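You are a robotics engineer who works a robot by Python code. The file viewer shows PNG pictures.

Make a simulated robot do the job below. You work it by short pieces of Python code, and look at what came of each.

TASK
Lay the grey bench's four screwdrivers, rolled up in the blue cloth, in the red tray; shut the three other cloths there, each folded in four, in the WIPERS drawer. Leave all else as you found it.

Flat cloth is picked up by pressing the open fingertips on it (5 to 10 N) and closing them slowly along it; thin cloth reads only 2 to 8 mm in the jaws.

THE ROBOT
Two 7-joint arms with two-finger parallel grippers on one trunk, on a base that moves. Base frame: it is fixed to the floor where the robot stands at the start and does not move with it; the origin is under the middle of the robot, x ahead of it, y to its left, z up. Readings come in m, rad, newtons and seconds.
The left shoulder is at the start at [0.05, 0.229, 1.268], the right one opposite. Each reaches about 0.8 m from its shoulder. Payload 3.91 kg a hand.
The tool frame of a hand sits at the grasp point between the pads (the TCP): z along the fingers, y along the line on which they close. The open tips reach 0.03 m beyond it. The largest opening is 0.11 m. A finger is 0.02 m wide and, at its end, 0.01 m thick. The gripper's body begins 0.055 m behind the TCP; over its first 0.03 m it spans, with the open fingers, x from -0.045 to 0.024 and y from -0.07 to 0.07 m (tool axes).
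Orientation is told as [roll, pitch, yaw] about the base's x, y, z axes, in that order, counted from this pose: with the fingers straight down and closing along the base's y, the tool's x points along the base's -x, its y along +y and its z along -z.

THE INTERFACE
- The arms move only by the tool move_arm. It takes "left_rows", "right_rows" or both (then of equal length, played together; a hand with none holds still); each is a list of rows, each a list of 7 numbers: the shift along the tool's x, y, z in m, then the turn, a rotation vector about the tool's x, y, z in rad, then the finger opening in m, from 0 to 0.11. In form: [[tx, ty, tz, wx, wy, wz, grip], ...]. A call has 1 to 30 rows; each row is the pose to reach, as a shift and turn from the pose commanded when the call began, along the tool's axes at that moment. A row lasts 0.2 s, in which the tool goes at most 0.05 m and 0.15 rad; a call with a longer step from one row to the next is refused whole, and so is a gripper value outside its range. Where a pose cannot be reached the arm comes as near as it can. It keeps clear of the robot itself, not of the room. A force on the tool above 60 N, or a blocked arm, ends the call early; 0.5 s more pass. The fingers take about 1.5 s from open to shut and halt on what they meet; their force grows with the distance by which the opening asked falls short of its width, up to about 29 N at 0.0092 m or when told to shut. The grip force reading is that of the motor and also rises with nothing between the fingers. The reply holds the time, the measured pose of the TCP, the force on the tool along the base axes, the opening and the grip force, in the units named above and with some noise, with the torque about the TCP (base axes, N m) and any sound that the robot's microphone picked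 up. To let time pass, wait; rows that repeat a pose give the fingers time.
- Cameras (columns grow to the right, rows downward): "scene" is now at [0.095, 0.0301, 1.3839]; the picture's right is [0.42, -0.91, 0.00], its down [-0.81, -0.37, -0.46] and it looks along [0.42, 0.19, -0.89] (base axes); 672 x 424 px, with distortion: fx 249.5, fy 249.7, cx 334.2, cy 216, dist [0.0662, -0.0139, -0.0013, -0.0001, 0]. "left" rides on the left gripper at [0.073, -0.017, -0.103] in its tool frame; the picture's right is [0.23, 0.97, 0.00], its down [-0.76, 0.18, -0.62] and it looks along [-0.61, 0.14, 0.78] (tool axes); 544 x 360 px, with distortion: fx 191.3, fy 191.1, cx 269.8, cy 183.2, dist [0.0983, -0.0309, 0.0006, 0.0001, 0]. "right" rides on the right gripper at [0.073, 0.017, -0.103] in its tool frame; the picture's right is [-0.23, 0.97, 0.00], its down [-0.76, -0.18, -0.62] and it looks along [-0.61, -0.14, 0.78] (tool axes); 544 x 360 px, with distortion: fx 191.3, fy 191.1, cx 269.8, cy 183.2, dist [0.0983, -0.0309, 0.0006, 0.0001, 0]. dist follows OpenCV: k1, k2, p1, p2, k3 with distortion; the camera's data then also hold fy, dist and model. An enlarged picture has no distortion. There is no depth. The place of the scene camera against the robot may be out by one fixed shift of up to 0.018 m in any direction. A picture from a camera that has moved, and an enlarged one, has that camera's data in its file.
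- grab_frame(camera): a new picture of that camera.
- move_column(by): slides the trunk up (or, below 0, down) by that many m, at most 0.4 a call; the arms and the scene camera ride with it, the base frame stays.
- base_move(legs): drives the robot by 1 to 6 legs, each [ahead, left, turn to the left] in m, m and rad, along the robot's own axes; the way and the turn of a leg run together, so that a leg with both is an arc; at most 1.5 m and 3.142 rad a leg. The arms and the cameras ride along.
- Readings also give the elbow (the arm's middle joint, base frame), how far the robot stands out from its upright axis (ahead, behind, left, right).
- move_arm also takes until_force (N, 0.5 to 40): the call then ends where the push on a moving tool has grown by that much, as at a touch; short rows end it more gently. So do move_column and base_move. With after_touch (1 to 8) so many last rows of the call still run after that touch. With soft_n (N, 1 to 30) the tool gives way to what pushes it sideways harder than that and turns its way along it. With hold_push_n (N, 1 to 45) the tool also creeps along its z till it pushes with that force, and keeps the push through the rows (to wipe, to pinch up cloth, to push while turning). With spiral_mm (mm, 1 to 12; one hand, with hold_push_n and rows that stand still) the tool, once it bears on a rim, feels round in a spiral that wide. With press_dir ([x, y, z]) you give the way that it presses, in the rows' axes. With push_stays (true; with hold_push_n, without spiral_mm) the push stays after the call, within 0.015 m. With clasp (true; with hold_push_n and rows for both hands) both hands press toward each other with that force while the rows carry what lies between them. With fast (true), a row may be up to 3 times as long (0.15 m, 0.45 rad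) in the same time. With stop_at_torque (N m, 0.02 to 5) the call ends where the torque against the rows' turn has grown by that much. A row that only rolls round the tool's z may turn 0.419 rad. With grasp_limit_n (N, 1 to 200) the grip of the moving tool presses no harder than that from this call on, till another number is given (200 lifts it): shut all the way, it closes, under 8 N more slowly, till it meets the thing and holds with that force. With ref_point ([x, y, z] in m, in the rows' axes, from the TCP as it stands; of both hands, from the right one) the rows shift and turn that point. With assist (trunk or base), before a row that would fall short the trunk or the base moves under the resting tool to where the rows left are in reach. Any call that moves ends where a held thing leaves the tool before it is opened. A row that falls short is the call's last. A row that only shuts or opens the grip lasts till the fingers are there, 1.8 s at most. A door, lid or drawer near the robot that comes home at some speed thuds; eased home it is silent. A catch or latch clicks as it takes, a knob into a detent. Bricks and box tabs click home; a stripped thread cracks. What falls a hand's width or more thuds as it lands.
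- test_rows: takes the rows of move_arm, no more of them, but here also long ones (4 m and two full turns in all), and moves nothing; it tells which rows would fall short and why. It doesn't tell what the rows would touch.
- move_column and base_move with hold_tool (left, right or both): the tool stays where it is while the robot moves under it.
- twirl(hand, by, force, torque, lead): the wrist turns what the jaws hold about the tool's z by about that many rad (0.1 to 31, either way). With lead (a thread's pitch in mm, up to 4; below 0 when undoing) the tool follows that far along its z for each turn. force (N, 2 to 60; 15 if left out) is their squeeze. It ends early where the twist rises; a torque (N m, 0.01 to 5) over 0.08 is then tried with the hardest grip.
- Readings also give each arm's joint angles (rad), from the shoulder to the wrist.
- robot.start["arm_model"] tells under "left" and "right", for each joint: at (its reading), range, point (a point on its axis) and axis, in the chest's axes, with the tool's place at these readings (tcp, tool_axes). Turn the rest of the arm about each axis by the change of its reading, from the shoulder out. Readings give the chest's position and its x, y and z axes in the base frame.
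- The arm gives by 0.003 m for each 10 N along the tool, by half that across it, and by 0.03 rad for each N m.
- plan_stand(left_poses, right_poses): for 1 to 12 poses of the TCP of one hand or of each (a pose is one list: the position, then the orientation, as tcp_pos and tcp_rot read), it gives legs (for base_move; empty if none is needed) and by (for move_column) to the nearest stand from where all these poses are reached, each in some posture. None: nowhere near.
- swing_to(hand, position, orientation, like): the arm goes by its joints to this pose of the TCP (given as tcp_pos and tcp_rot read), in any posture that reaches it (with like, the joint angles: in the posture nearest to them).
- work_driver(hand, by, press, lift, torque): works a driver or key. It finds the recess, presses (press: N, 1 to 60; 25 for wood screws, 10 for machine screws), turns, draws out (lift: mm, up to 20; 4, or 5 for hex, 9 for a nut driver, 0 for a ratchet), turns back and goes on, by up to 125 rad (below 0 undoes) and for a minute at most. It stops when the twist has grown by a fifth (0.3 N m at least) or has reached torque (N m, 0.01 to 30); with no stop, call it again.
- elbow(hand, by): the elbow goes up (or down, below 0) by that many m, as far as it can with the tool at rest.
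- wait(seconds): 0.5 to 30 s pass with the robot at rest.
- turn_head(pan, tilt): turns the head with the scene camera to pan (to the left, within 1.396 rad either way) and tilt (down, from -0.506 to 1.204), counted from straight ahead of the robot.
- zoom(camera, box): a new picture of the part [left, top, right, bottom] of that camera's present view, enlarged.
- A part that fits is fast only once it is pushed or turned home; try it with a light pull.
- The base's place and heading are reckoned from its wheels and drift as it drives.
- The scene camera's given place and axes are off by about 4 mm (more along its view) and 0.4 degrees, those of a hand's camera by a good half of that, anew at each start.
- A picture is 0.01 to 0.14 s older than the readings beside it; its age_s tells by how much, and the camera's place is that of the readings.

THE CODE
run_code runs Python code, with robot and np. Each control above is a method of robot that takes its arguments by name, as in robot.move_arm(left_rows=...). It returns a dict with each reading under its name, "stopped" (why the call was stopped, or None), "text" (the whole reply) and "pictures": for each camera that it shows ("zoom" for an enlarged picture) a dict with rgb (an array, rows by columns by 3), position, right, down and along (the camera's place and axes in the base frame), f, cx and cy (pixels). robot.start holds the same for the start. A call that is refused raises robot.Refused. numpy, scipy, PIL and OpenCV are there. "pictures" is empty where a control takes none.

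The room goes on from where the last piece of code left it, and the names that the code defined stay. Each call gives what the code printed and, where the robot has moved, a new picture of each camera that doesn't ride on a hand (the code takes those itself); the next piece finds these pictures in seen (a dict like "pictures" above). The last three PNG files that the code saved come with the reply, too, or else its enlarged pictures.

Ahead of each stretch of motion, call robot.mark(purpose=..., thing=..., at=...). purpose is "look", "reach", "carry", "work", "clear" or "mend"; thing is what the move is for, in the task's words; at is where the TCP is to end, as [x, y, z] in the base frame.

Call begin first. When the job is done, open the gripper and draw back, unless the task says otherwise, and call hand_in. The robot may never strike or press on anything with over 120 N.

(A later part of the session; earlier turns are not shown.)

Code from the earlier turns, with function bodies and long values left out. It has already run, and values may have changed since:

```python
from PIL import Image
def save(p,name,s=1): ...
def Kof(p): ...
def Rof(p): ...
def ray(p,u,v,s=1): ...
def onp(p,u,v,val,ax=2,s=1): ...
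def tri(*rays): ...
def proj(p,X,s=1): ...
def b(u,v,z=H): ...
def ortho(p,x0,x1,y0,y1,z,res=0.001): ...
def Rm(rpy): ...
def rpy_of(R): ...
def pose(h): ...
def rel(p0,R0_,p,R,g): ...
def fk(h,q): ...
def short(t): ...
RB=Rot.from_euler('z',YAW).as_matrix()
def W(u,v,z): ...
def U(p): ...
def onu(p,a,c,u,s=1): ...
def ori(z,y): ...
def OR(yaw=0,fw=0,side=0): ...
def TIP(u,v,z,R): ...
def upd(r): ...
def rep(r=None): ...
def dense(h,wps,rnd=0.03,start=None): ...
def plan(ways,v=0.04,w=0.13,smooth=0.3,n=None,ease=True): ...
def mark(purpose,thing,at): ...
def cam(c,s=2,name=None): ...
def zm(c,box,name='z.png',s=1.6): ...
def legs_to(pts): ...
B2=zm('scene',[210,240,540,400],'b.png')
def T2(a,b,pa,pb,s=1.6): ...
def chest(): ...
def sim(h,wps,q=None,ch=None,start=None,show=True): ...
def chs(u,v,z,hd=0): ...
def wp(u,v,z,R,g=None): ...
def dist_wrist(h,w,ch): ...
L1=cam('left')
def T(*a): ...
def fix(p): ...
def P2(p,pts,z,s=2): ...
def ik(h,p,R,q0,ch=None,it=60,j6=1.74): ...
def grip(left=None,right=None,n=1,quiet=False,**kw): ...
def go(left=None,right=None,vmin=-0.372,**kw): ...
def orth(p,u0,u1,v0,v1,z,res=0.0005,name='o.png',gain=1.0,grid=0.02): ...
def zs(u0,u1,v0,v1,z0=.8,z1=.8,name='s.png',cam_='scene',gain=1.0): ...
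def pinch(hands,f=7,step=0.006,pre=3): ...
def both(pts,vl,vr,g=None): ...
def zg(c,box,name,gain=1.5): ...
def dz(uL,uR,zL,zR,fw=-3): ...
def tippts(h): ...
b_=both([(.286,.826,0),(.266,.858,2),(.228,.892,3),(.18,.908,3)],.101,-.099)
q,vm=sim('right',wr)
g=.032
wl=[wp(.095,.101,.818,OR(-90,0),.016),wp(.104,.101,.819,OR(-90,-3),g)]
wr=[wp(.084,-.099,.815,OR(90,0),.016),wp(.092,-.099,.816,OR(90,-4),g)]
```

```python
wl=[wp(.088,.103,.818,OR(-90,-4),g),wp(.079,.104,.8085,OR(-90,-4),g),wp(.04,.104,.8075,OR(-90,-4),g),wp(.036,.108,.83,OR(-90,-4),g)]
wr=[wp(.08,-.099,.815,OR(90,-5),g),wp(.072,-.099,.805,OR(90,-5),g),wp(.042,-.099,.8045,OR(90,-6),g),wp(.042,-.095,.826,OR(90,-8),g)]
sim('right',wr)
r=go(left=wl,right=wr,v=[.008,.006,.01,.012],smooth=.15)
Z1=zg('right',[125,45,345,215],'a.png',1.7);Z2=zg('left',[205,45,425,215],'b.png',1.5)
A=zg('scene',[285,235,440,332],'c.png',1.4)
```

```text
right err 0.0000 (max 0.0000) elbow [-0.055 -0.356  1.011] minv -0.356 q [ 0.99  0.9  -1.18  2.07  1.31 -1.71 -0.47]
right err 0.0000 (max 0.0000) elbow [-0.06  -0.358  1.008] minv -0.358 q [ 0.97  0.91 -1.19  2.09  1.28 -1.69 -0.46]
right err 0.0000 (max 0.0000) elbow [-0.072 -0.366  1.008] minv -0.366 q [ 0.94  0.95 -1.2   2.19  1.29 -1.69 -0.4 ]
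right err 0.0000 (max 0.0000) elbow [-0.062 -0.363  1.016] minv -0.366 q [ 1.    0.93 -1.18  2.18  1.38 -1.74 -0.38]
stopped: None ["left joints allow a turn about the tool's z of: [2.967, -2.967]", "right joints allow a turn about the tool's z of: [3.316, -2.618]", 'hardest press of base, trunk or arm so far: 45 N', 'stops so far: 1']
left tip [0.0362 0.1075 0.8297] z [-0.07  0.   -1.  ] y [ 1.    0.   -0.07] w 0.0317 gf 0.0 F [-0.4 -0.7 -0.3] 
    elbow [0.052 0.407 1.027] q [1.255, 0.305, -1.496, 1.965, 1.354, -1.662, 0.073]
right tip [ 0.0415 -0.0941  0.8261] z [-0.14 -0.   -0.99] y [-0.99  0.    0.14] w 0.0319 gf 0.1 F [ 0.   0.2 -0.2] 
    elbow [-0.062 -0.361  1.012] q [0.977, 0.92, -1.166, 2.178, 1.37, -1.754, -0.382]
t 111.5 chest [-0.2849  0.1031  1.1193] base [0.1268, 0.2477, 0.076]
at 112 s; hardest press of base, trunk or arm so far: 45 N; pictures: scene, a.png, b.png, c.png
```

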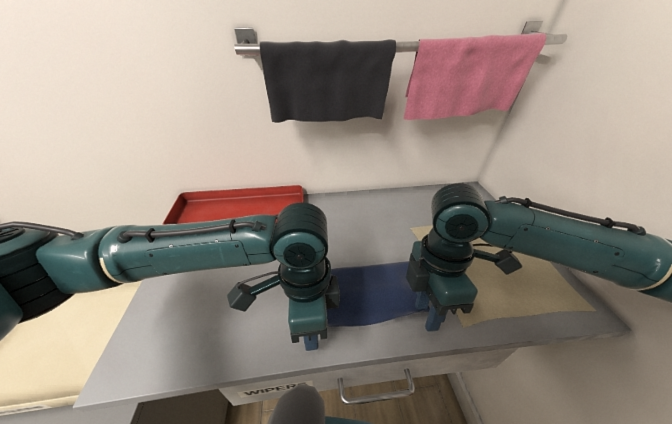

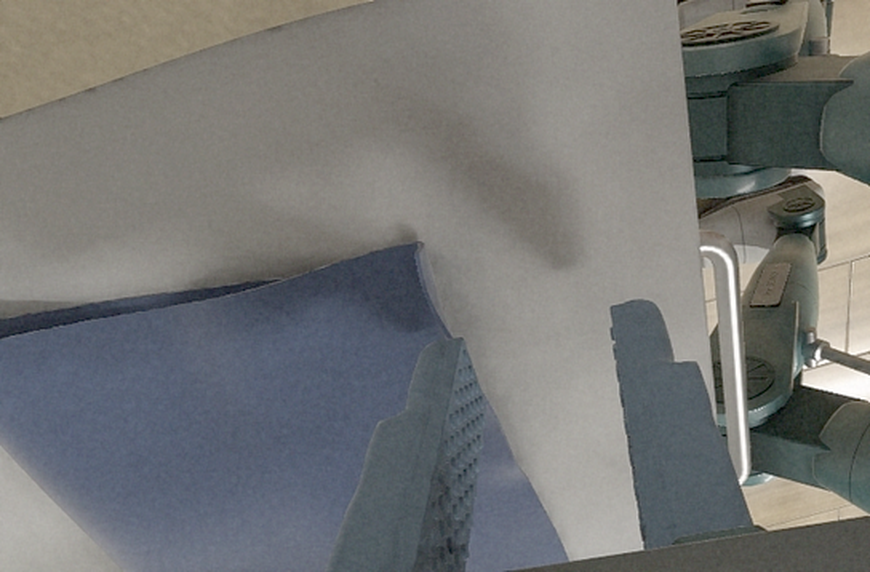

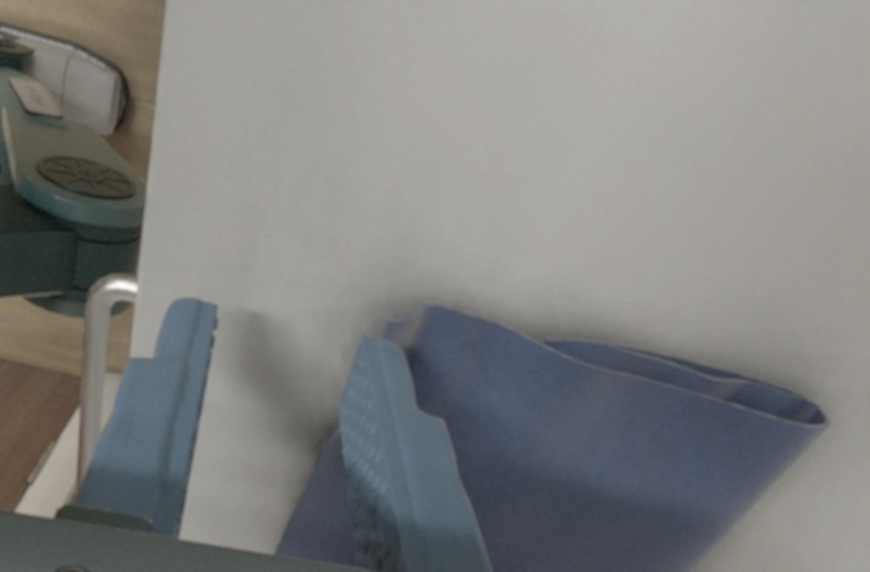

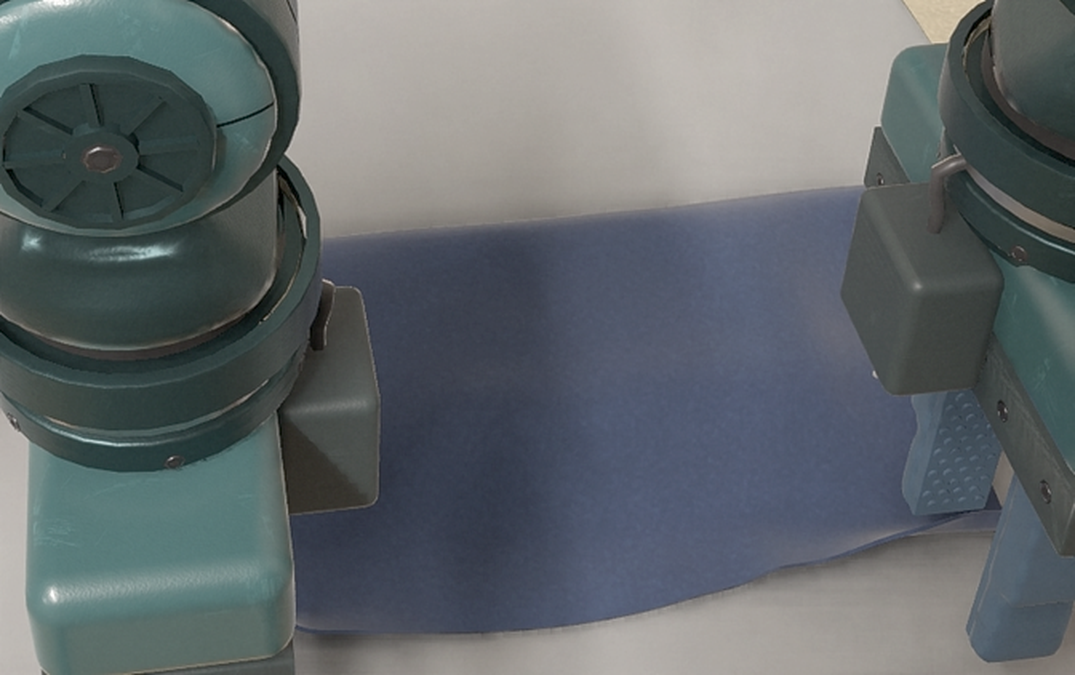

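```python
TR=zg('scene',[160,175,315,240],'a.png',1.3)
im=Image.fromarray(L1['rgb']).resize((544*3,360*3),Image.LANCZOS).crop((900,0,1632,600));im.save('b.png')
im=Image.fromarray(B2['rgb']).resize((int(672*3.2),int(422*3.2)),Image.LANCZOS).crop((50,250,950,620));im.save('c.png')
```

```text
at 112 s; hardest press of base, trunk or arm so far: 45 N; pictures: a.png, b.png, c.png
```

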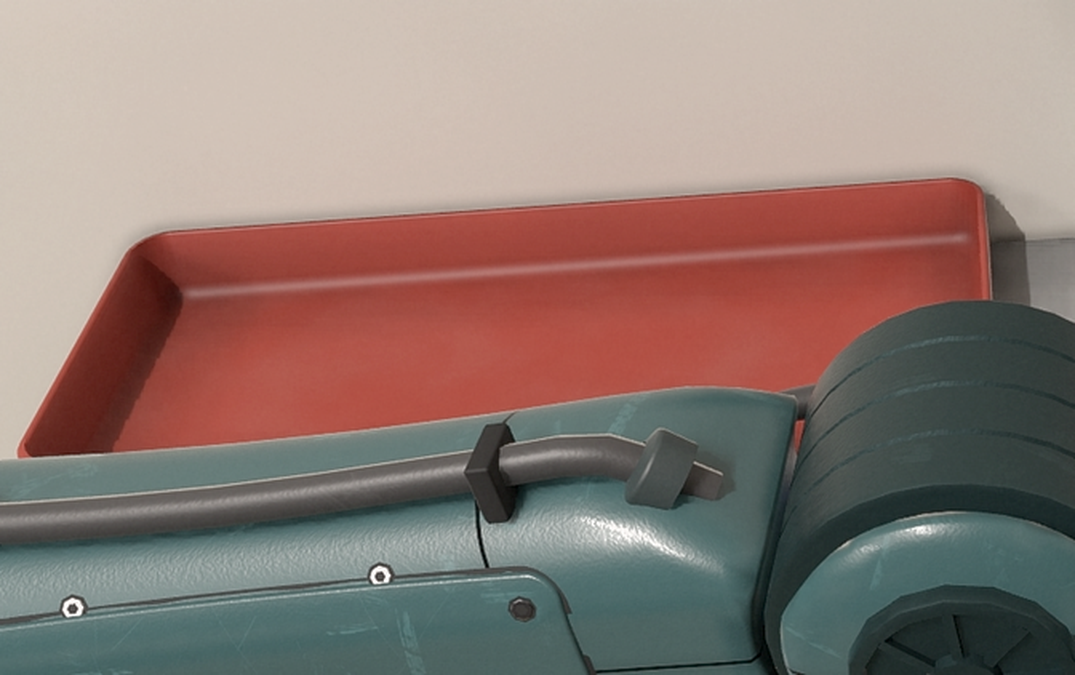

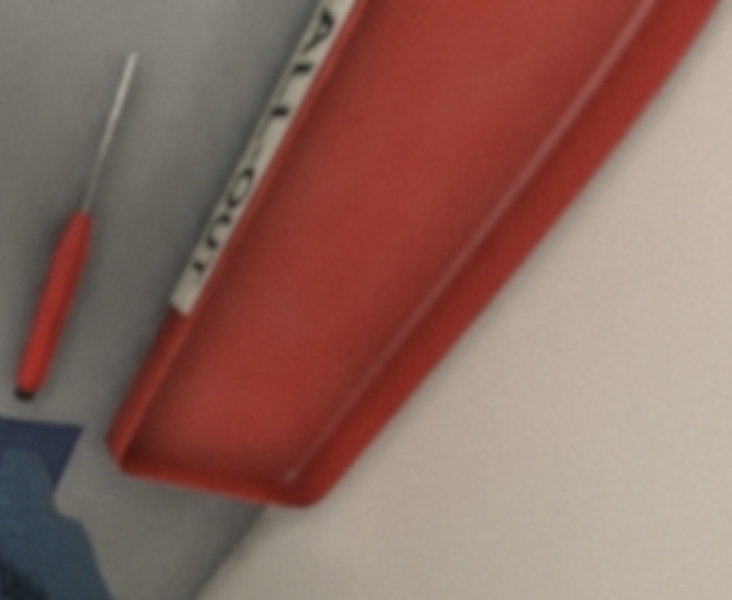

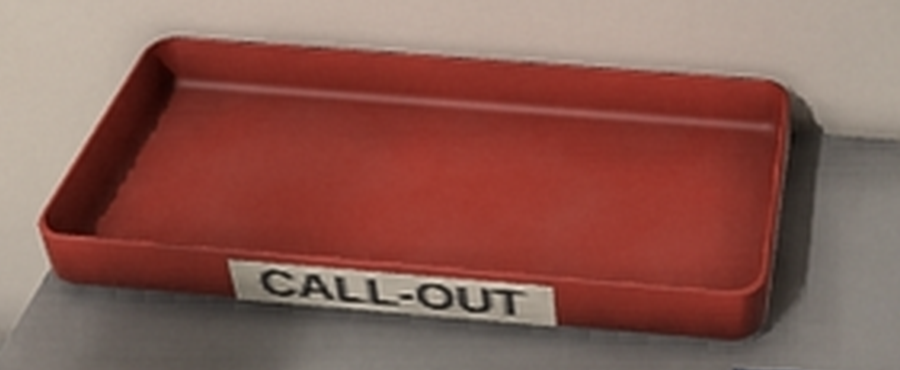

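```python
B2f=fix(B2)
def line_uz(*views):
    "edge parallel to v seen in several views: (pic,x,y,s) -> u,z"
    A_=[];b_=[]
    for k in views:
        o,w=ray(*k);o=U(o);w=RB.T@w;n=np.array([-w[2],w[0]]);n/=np.linalg.norm(n);A_.append(n);b_.append(n@o[[0,2]])
    x=np.linalg.lstsq(np.array(A_),np.array(b_),rcond=None)[0];return x,np.array(A_)@x-b_
print('near rim',line_uz((L1,900+190,315,3),(B2f,50+553,250+284,3.2)))
print('near bottom',line_uz((L1,900+168,305,3),(B2f,50+556,250+326,3.2)))
print('far rim',line_uz((L1,900+470,320,3),(B2f,50+560,250+64,3.2),(TR,700,194,1.6)))
for z in(.833,.836): print(z,P2(B2f,[(50+553,250+284),(50+100,250+240),(50+42,250+222),(50+110,250+105),(50+780,250+180),(50+560,250+64),(50+200,250+37)],z,3.2),P2(TR,[(700,194),(250,224),(80,340),(990,260)],z,1.6))
print(P2(B2f,[(50+556,250+326),(50+80,250+284)],.8,3.2),P2(TR,[(700,256),(250,290)],.805,1.6))
```

```text
near rim (array([0.3404, 0.8268]), array([ 0., -0.]))
near bottom (array([0.3391, 0.8004]), array([0., 0.]))
far rim (array([0.4792, 0.8297]), array([ 0.0001, -0.0002,  0.0001]))
0.833 [[0.3352 0.2075 0.833 ]
 [0.3377 0.4187 0.833 ]
 [0.3451 0.4502 0.833 ]
 [0.422  0.453  0.833 ]
 [0.4079 0.1138 0.833 ]
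 [0.4759 0.2351 0.833 ]
 [0.4759 0.4283 0.833 ]] [[0.4742 0.2307 0.833 ]
 [0.4742 0.4093 0.833 ]
 [0.4051 0.4514 0.833 ]
 [0.4146 0.1129 0.833 ]]
0.836 [[0.3327 0.2067 0.836 ]
 [0.3352 0.4169 0.836 ]
 [0.3425 0.4482 0.836 ]
 [0.4191 0.4509 0.836 ]
 [0.405  0.1135 0.836 ]
 [0.4727 0.2342 0.836 ]
 [0.4727 0.4264 0.836 ]] [[0.4697 0.2297 0.836 ]
 [0.4698 0.4071 0.836 ]
 [0.4011 0.4489 0.836 ]
 [0.4106 0.1128 0.836 ]]
[[0.3394 0.2093 0.8   ]
 [0.339  0.4364 0.8   ]] [[0.4695 0.2355 0.805 ]
 [0.4677 0.4171 0.805 ]]
at 112 s; hardest press of base, trunk or arm so far: 45 N; pictures: none, as the robot has not moved
```

```python
for u,v,fw,sd in [(.24,-.25,0,-15),(.22,-.22,0,-10),(.25,-.2,0,0),(.2,-.2,-10,0),(.17,-.2,-15,0),(.16,-.19,-15,-10)]:
    print(u,v,fw,sd,end=' ');sim('right',[wp(.12,-.12,.86,OR(90,-8)),wp(u,v,.85,OR(90,fw,sd))],show=False);q,vm=sim('right',[wp(.13,-.11,.86,OR(90,-8)),wp(u,v,.85,OR(90,fw,sd))],show=False);print(vm,q.round(2))
q,_=sim('left',[wp(.144,-.015,.85,OR(-90)),wp(.144,-.015,.806,OR(-90)),wp(.144,-.015,.88,OR(-90,10)),wp(.44,.265,.89,OR(-90,48)),wp(.41,.265,.82,OR(-90,15))])
```

```text
0.24 -0.25 0 -15 -0.3603878466551171 [ 1.35  0.85 -1.42  1.45  1.21 -1.69 -0.98]
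0.22 -0.22 0 -10 -0.3603878466551171 [ 1.3   0.88 -1.35  1.56  1.26 -1.69 -0.91]
0.25 -0.2 0 0 -0.3603878466551171 [ 1.29  0.82 -1.28  1.4   1.37 -1.61 -1.02]
0.2 -0.2 -10 0 -0.3603878466551171 [ 1.29  0.86 -1.31  1.46  1.48 -1.74 -0.98]
0.17 -0.2 -15 0 -0.3603878466551171 [ 1.36  0.9  -1.44  1.51  1.59 -1.74 -0.95]
0.16 -0.19 -15 -10 -0.3603878466551171 [ 1.5   0.84 -1.66  1.59  1.57 -1.74 -0.83]
left err 0.0000 (max 0.0000) elbow [0.064 0.275 1.058] minv 0.275 q [ 1.36 -0.12 -1.47  1.26  1.34 -1.62 -0.21]
left err 0.0000 (max 0.0000) elbow [0.058 0.273 1.037] minv 0.273 q [ 1.3  -0.13 -1.53  1.22  1.29 -1.55 -0.23]
left err 0.0001 (max 0.0001) elbow [0.068 0.283 1.077] minv 0.273 q [ 1.43 -0.1  -1.49  1.43  1.24 -1.63 -0.07]
left err 0.0000 (max 0.0000) elbow [0.047 0.455 1.076] minv 0.273 q [ 1.42  0.47 -1.58  1.22  0.76 -0.91 -0.52]
left err 0.0001 (max 0.0001) elbow [0.07 0.36 1.07] minv 0.273 q [ 1.41  0.15 -1.51  0.54  1.35 -1.21 -1.15]
at 112 s; hardest press of base, trunk or arm so far: 45 N; pictures: none, as the robot has not moved
```

```python
wr=[wp(.13,-.125,.86,OR(90,-8),.06),wp(.20,-.235,.855,OR(90,-5,-10),.10)]
wl=[wp(.085,.075,.858,OR(-90,-2),.08),wp(.144,-.015,.85,OR(-90),.11)]
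mark('reach','rolled blue cloth',TIP(.144,-.015,.806,OR(-90)))
r=go(left=wl,right=wr,v=.03)
Z2=zg('left',[155,45,385,215],'b.png',1.5)
A=zg('scene',[285,235,440,332],'c.png',1.4)
```

```text
stopped: None ["left joints allow a turn about the tool's z of: [2.793, -3.316]", "right joints allow a turn about the tool's z of: [4.014, -1.92]", 'hardest press of base, trunk or arm so far: 45 N', 'stops so far: 1']
left tip [ 0.1438 -0.0146  0.8505] z [-0.01  0.   -1.  ] y [ 1.    0.   -0.01] w 0.11 gf 0.1 F [ 0.1 -0.9  0.4] 
    elbow [0.063 0.274 1.057] q [1.36, -0.127, -1.463, 1.251, 1.333, -1.635, -0.209]
right tip [ 0.1997 -0.236   0.8552] z [-0.09 -0.18 -0.98] y [-1.    0.    0.09] w 0.1001 gf 0.1 F [ 0.1 -0.  -0.4] 
    elbow [-0.037 -0.355  1.051] q [1.203, 0.892, -1.192, 1.56, 1.246, -1.826, -0.972]
t 113.9 chest [-0.2848  0.1033  1.1194] base [0.1268, 0.2477, 0.076]
at 114 s; hardest press of base, trunk or arm so far: 45 N; pictures: scene, b.png, c.png
```

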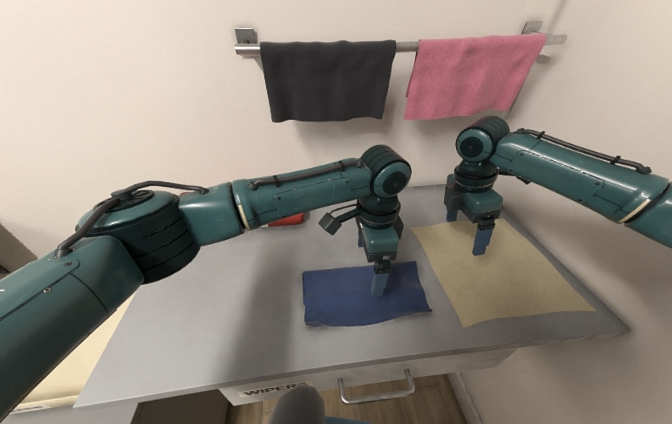

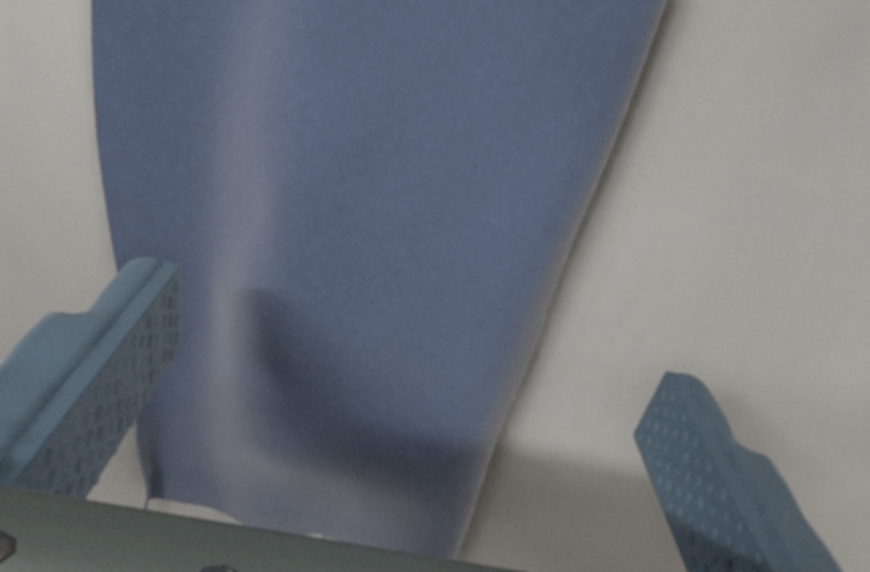

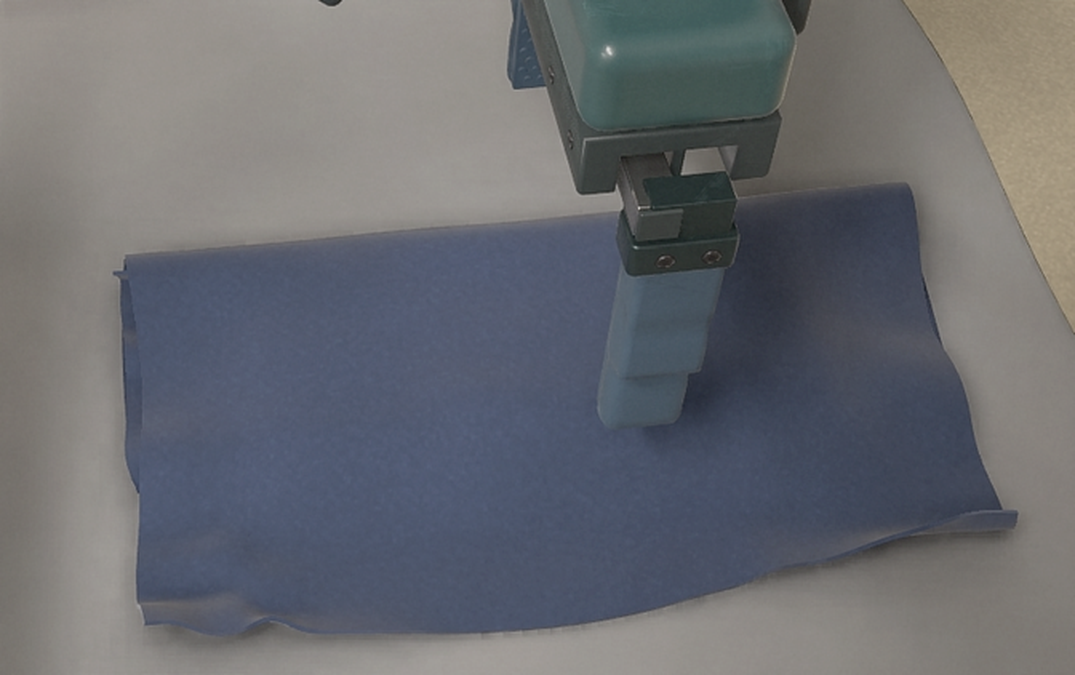

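```python
print('far side',P2(Z2,[(600,170),(540,320),(500,440)],.815,1.6),P2(A,[(130,255),(500,222),(900,184)],.818,1.6))
print('shoulder',P2(Z2,[(262,170),(258,300),(262,420)],.824,1.6))
print('edge',P2(Z2,[(97,120),(118,265)],.805,1.6),P2(A,[(150,625),(450,632),(650,607),(800,567),(1015,525)],.804,1.6))
print('inner fold L',P2(A,[(135,488)],.808,1.6))
```

```text
far side [[ 0.1751  0.0249  0.815 ]
 [ 0.1738 -0.0156  0.815 ]
 [ 0.175  -0.0576  0.815 ]] [[ 0.1716  0.1192  0.818 ]
 [ 0.1705  0.005   0.818 ]
 [ 0.1701 -0.1234  0.818 ]]
shoulder [[ 0.0978  0.009   0.824 ]
 [ 0.0991 -0.0232  0.824 ]
 [ 0.1028 -0.0607  0.824 ]]
edge [[ 0.0542  0.0054  0.805 ]
 [ 0.0571 -0.0314  0.805 ]] [[ 0.0628  0.118   0.804 ]
 [ 0.0516  0.0398  0.804 ]
 [ 0.052  -0.0141  0.804 ]
 [ 0.058  -0.0571  0.804 ]
 [ 0.0627 -0.1197  0.804 ]]
inner fold L [[0.1002 0.1206 0.808 ]]
at 114 s; hardest press of base, trunk or arm so far: 45 N; pictures: none, as the robot has not moved
```

```python
wl=[wp(.135,-.018,.835,OR(-90),.11),wp(.134,-.018,.8065,OR(-90),.11)]
mark('reach','rolled blue cloth',wl[-1][0])
r=go(left=wl,v=[.015,.012])
r=grip(left=0,grasp_limit_n=15)
Z2=cam('left')
A=zg('scene',[285,235,440,332],'c.png',1.4)
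```

```text
stopped: None ["left joints allow a turn about the tool's z of: [2.793, -3.316]", 'hardest press of base, trunk or arm so far: 45 N', 'stops so far: 1']
left tip [ 0.1346 -0.0174  0.8059] z [ 0.01  0.   -1.  ] y [ 1.   -0.01  0.01] w 0.11 gf 0.1 F [-0.1 -0.9  0. ] 
    elbow [0.059 0.273 1.038] q [1.297, -0.127, -1.539, 1.262, 1.283, -1.55, -0.192]
right tip [ 0.1997 -0.2359  0.8551] z [-0.09 -0.18 -0.98] y [-1.    0.01  0.09] w 0.1001 gf 0.1 F [-0.1  0.2 -0.1] 
    elbow [-0.037 -0.355  1.051] q [1.203, 0.892, -1.192, 1.562, 1.244, -1.826, -0.97]
t 116.1 chest [-0.2848  0.1031  1.1195] base [0.1268, 0.2477, 0.076]
stopped: None ['left_mean force: [-0.11, -0.8, 0.38]', 'right_mean force: [-0.07, 0.14, -0.16]', "left joints allow a turn about the tool's z of: [2.793, -3.316]", 'hardest press of base, trunk or arm so far: 45 N', 'stops so far: 1']
left tip [ 0.1349 -0.0183  0.8078] z [ 0.01 -0.   -1.  ] y [ 1.   -0.01  0.01] w 0.0335 gf 13.7 F [-0.3  0.1  3.6] 
    elbow [0.059 0.273 1.038] q [1.299, -0.129, -1.536, 1.258, 1.285, -1.552, -0.192]
right tip [ 0.1997 -0.2359  0.8552] z [-0.09 -0.18 -0.98] y [-1.    0.01  0.09] w 0.1001 gf 0.0 F [ 0.1  0.1 -0.2] 
    elbow [-0.037 -0.355  1.051] q [1.203, 0.892, -1.192, 1.562, 1.244, -1.824, -0.97]
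t 119.9 chest [-0.285   0.1031  1.1195] base [0.1268, 0.2477, 0.076]
at 120 s; hardest press of base, trunk or arm so far: 45 N; pictures: scene, left.png, c.png
```

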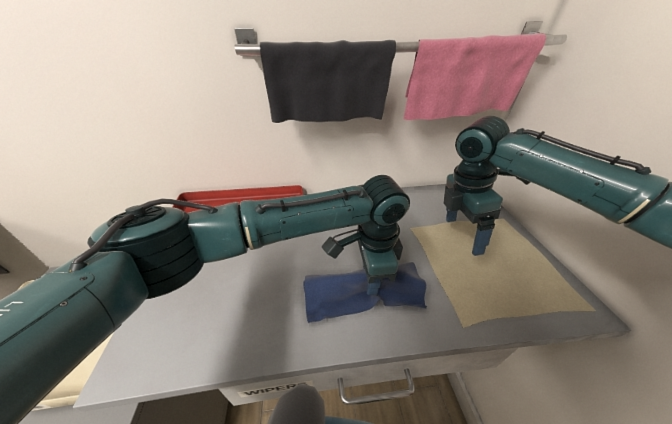

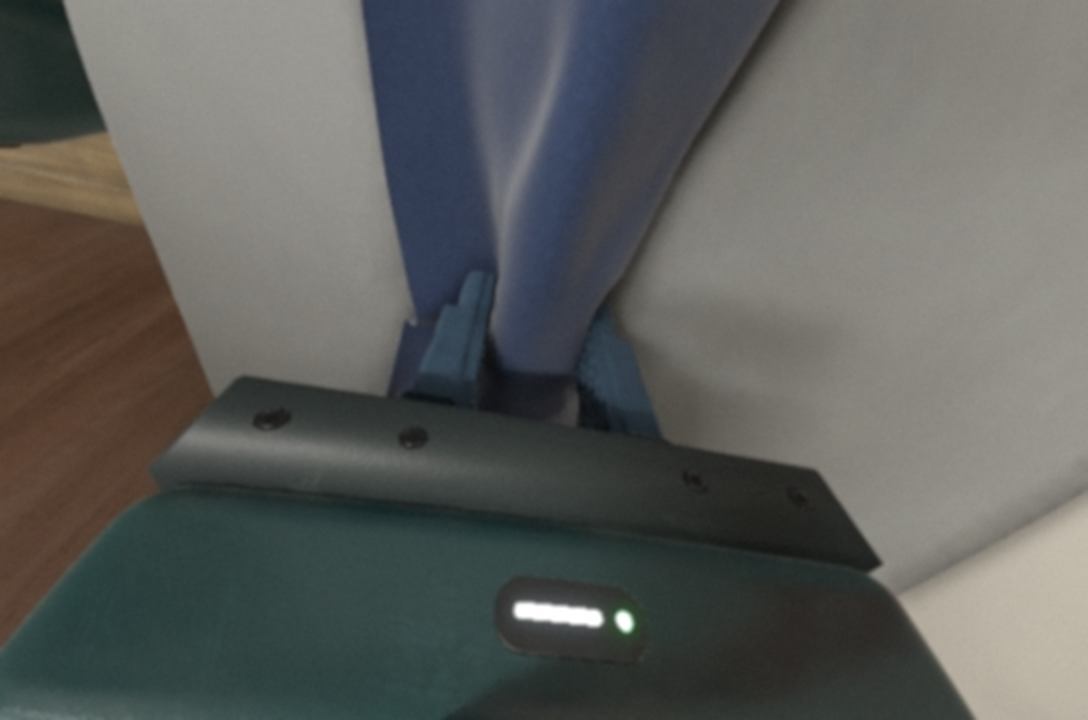

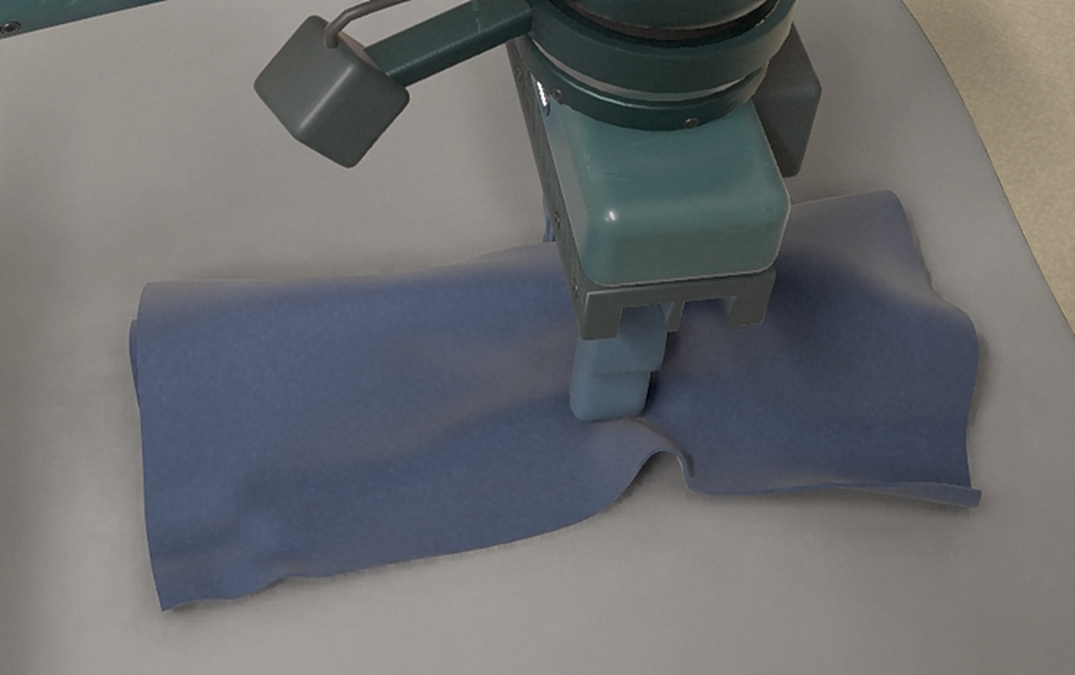

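```python
wl=[wp(.135,-.018,.835,OR(-90,2)),wp(.19,.03,.885,OR(-90,25))]
mark('carry','rolled blue cloth to the red tray',TIP(.41,.268,.822,OR(-90,30)))
r=go(left=wl,v=[.012,.022],w=.08)
Z2=cam('left');Z1=cam('right')
A=zs(.12,.30,-.12,.2,.82,.92,gain=1.4)
```

```text
stopped: None ["left joints allow a turn about the tool's z of: [3.142, -3.84]", 'hardest press of base, trunk or arm so far: 45 N', 'stops so far: 1']
left tip [0.1892 0.0302 0.8824] z [ 0.42 -0.   -0.91] y [0.91 0.   0.42] w 0.0315 gf 13.4 F [-0.4 -1.2 -1.7] 
    elbow [0.073 0.331 1.083] q [1.454, 0.059, -1.564, 1.618, 1.023, -1.564, -0.012]
right tip [ 0.1996 -0.2359  0.8551] z [-0.09 -0.18 -0.98] y [-1.    0.01  0.09] w 0.1001 gf 0.1 F [-0.1  0.2 -0.3] 
    elbow [-0.037 -0.355  1.051] q [1.203, 0.892, -1.192, 1.562, 1.244, -1.826, -0.97]
t 123.3 chest [-0.2847  0.1031  1.1195] base [0.1268, 0.2477, 0.076]
at 124 s; hardest press of base, trunk or arm so far: 45 N; pictures: scene, left.png, right.png, s.png
```

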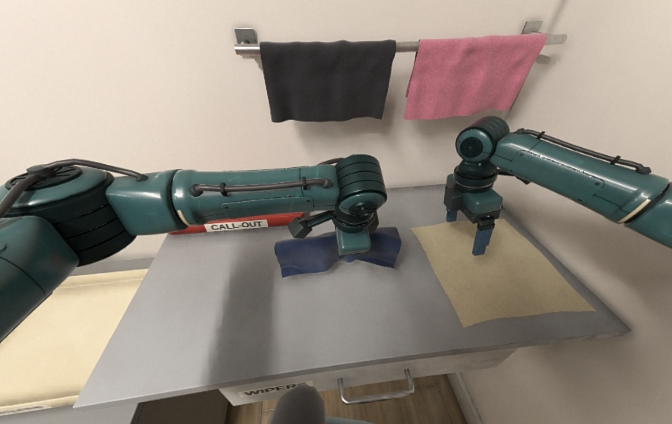

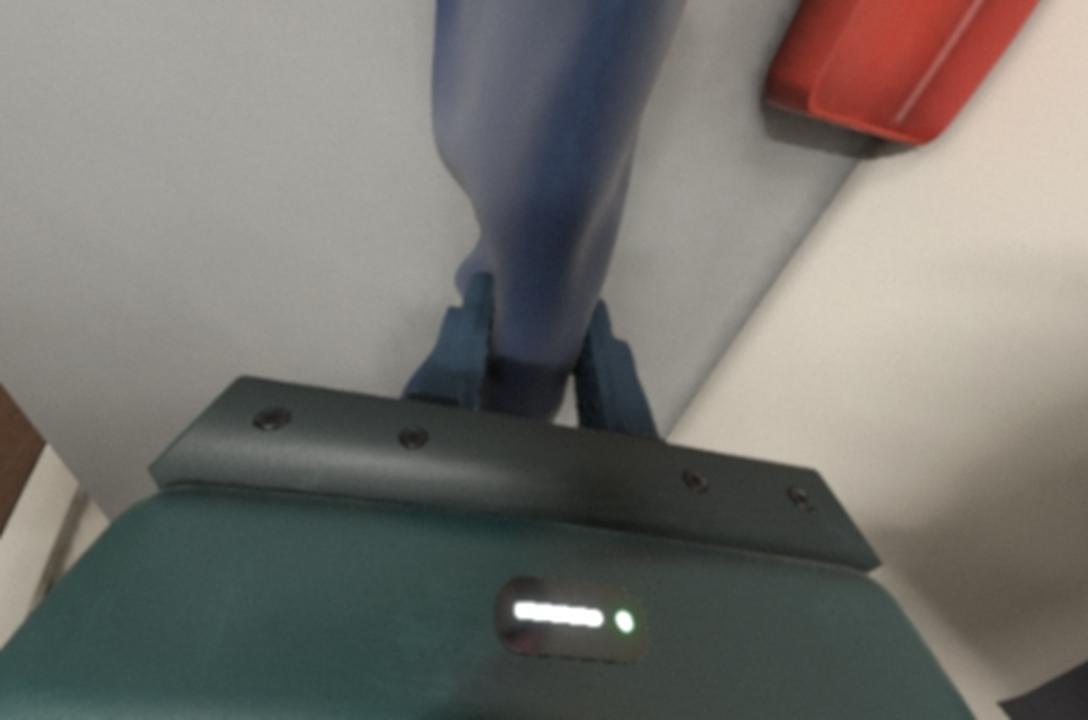

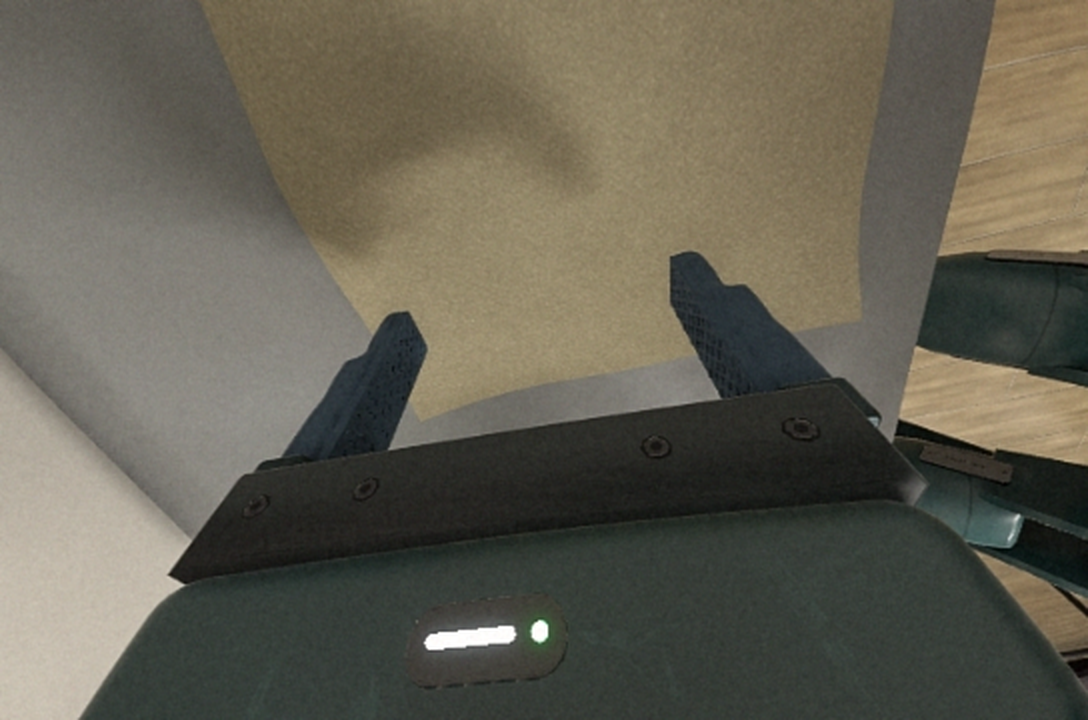

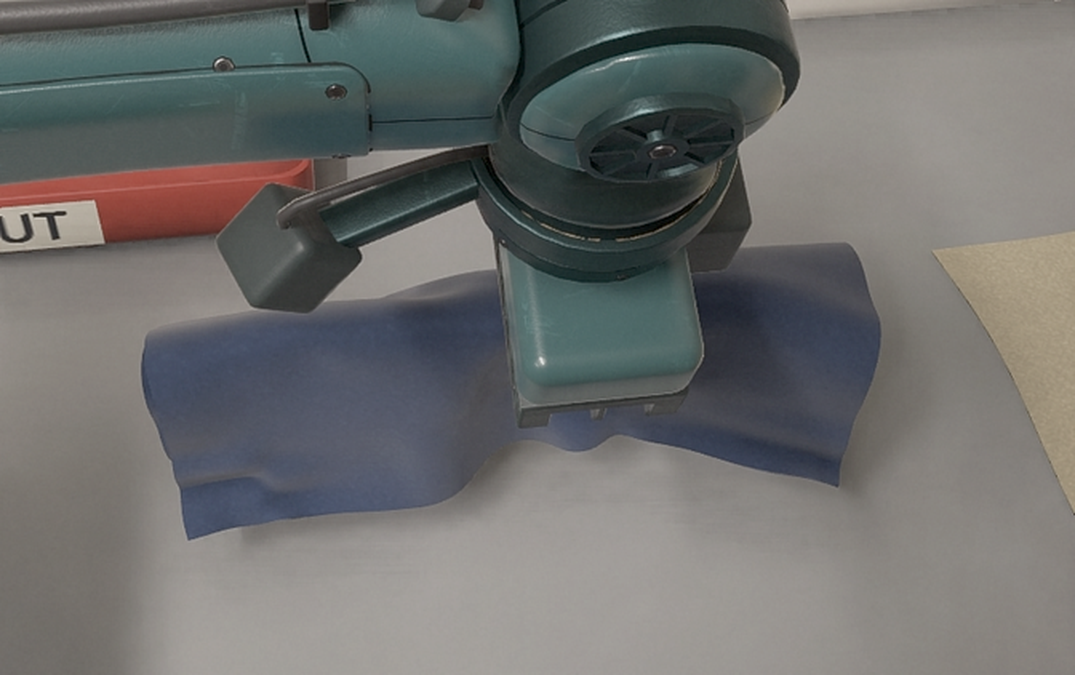

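```python
wl=[wp(.33,.2,.905,OR(-90,42)),wp(.435,.266,.885,OR(-90,50))]
r=go(left=wl,v=[.035,.025],w=.08)
Z2=cam('left')
A=zs(.33,.48,.1,.46,.80,.92,gain=1.4)
```

```text
stopped: None ["left joints allow a turn about the tool's z of: [3.142, -4.712]", 'hardest press of base, trunk or arm so far: 45 N', 'stops so far: 1']
left tip [0.4359 0.2668 0.8866] z [ 0.77  0.   -0.64] y [0.64 0.   0.77] w 0.0313 gf 13.0 F [-0.9 -1.  -1.5] 
    elbow [0.044 0.462 1.078] q [1.429, 0.492, -1.637, 1.269, 0.703, -0.88, -0.428]
right tip [ 0.1996 -0.2358  0.8551] z [-0.09 -0.18 -0.98] y [-1.    0.    0.09] w 0.1001 gf 0.0 F [-0.2  0.2 -0.1] 
    elbow [-0.037 -0.355  1.051] q [1.203, 0.892, -1.192, 1.562, 1.244, -1.826, -0.97]
t 127.1 chest [-0.2847  0.1031  1.1193] base [0.1268, 0.2477, 0.076]
at 128 s; hardest press of base, trunk or arm so far: 45 N; pictures: scene, left.png, s.png
```

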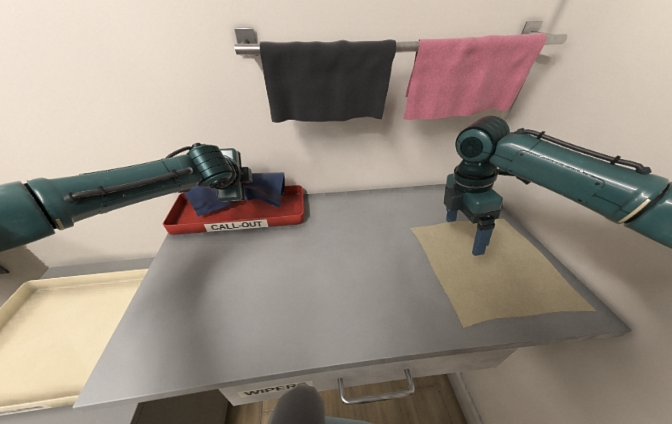

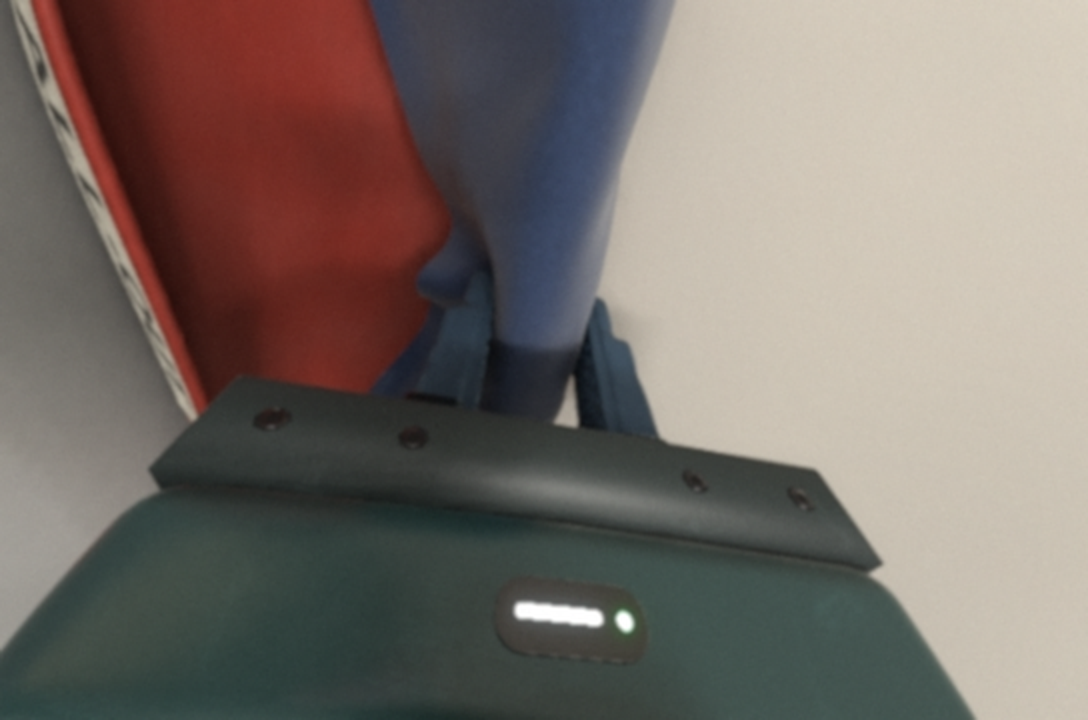

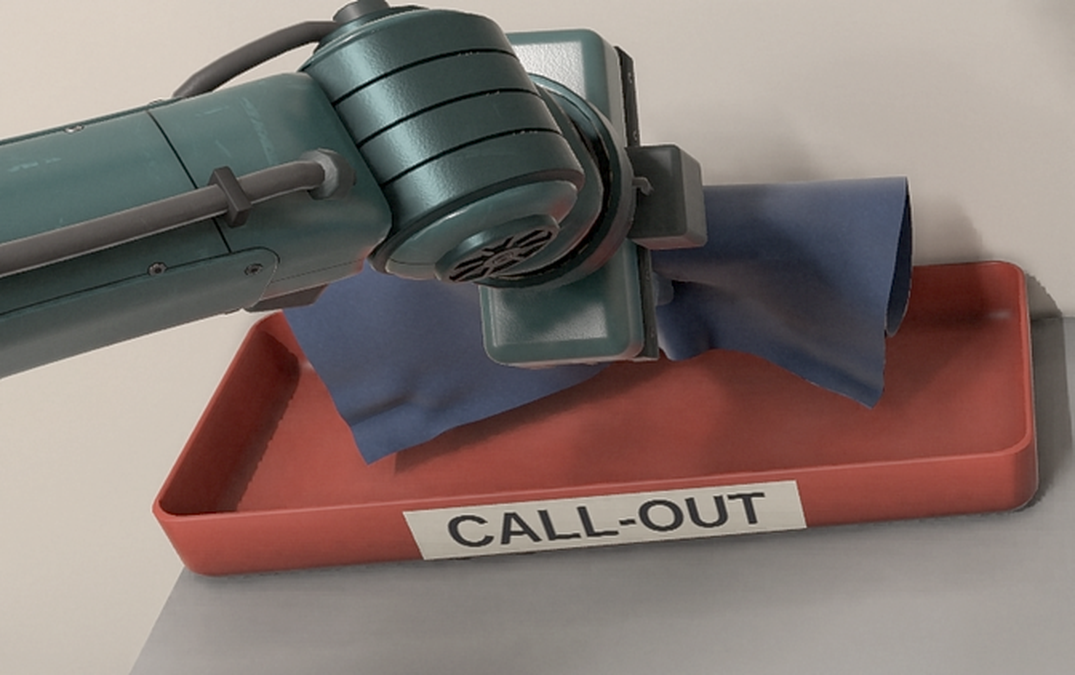

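```python
for u in(.38,.40): print(onu(A,368,463,u,1.6),onu(A,874,407,u,1.6),onu(A,680,358,u+.02,1.6),onu(A,905,178,u+.02,1.6),onu(A,895,335,u+.04,1.6))
wl=[wp(.446,.264,.868,OR(-90,50)),wp(.432,.264,.85,OR(-90,46)),wp(.412,.264,.836,OR(-90,40))]
r=go(left=wl,v=.008,w=.05)
Z2=cam('left')
A=zs(.33,.48,.1,.46,.80,.90,gain=1.4)
```

```text
[0.38   0.3868 0.8175] [0.38   0.1796 0.8271] [0.4    0.2578 0.8448] [0.4    0.1545 0.9241] [0.42   0.1714 0.8341]
[0.4    0.3978 0.801 ] [0.4    0.1828 0.811 ] [0.42   0.2638 0.83  ] [0.42   0.1567 0.9121] [0.44   0.1741 0.8194]
stopped: None ["left joints allow a turn about the tool's z of: [2.793, -4.712]", 'hardest press of base, trunk or arm so far: 45 N', 'stops so far: 1']
left tip [0.4112 0.2642 0.8357] z [ 0.64  0.   -0.77] y [ 0.77 -0.01  0.64] w 0.0313 gf 13.3 F [-1.2 -1.1 -2.6] 
    elbow [0.045 0.454 1.069] q [1.401, 0.464, -1.665, 1.222, 0.883, -0.913, -0.541]
right tip [ 0.1996 -0.2358  0.8552] z [-0.09 -0.18 -0.98] y [-1.    0.01  0.09] w 0.1001 gf 0.1 F [-0.1  0.1  0. ] 
    elbow [-0.037 -0.355  1.051] q [1.203, 0.892, -1.192, 1.562, 1.246, -1.826, -0.97]
t 130.3 chest [-0.2847  0.1032  1.119 ] base [0.1268, 0.2477, 0.076]
at 131 s; hardest press of base, trunk or arm so far: 45 N; pictures: scene, left.png, s.png
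```

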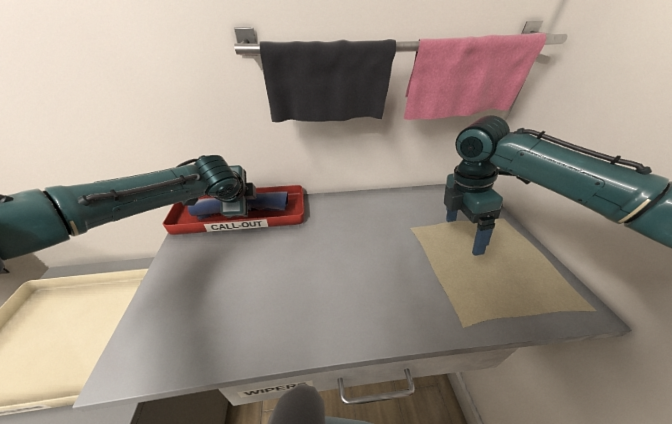

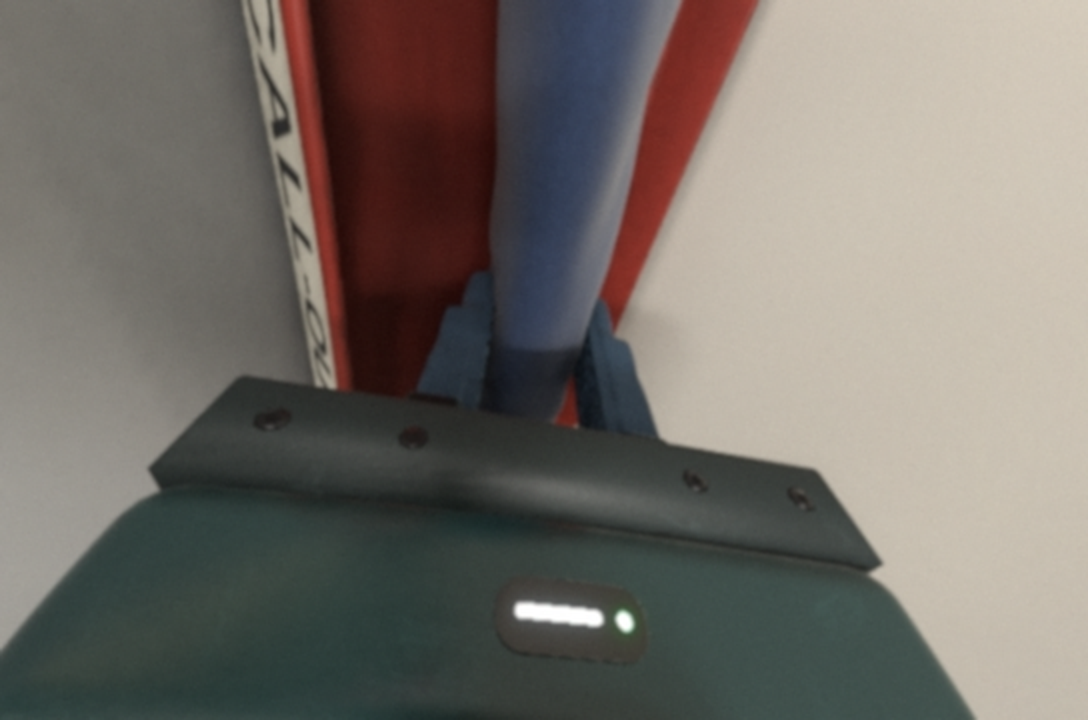

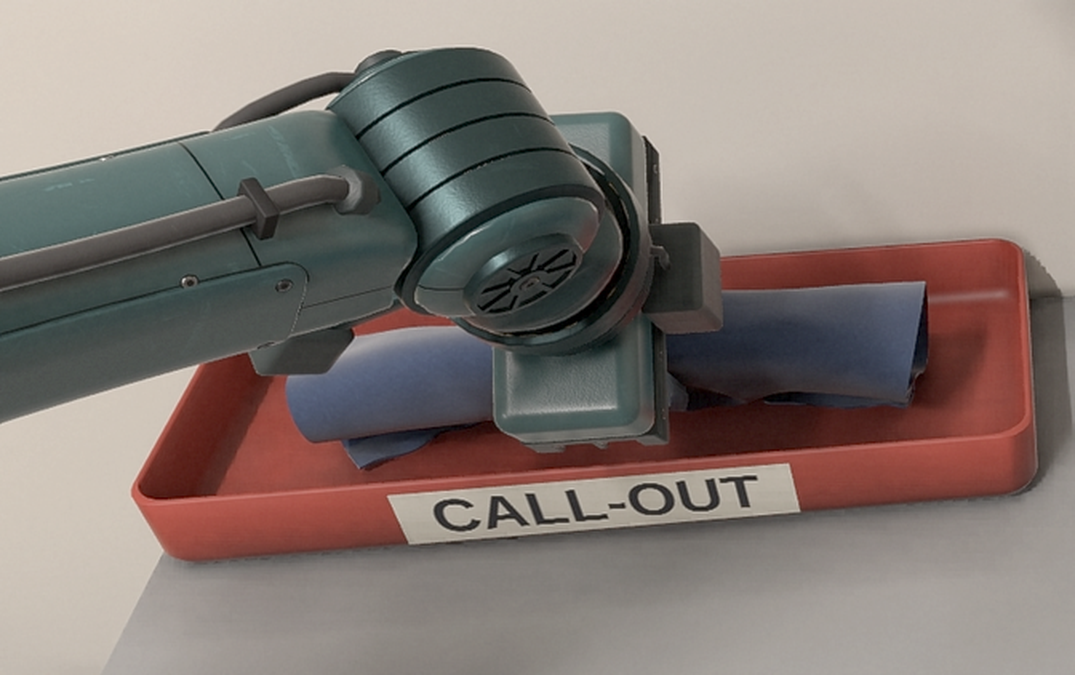

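```python
wl=[wp(.425,.264,.87,OR(-90,40)),wp(.448,.264,.893,OR(-90,38))]
mark('mend','loose end of the blue roll',wl[-1][0])
r=go(left=wl,v=.014,w=.05)
Z2=cam('left')
A=zs(.33,.48,.1,.46,.80,.92,gain=1.4)
```

```text
stopped: None ["left joints allow a turn about the tool's z of: [2.269, -4.712]", 'hardest press of base, trunk or arm so far: 45 N', 'stops so far: 1']
left tip [0.4488 0.2644 0.8932] z [ 0.62  0.   -0.78] y [0.78 0.   0.62] w 0.0311 gf 14.4 F [-0.9 -0.9 -1.9] 
    elbow [0.059 0.426 1.093] q [1.484, 0.367, -1.59, 1.002, 1.063, -0.97, -0.77]
right tip [ 0.1996 -0.2358  0.8551] z [-0.09 -0.18 -0.98] y [-1.    0.01  0.09] w 0.1001 gf 0.1 F [ 0.   0.1 -0.1] 
    elbow [-0.037 -0.355  1.051] q [1.203, 0.892, -1.192, 1.562, 1.246, -1.826, -0.97]
t 133.5 chest [-0.2847  0.1031  1.119 ] base [0.1268, 0.2477, 0.076]
at 134 s; hardest press of base, trunk or arm so far: 45 N; pictures: scene, left.png, s.png
```

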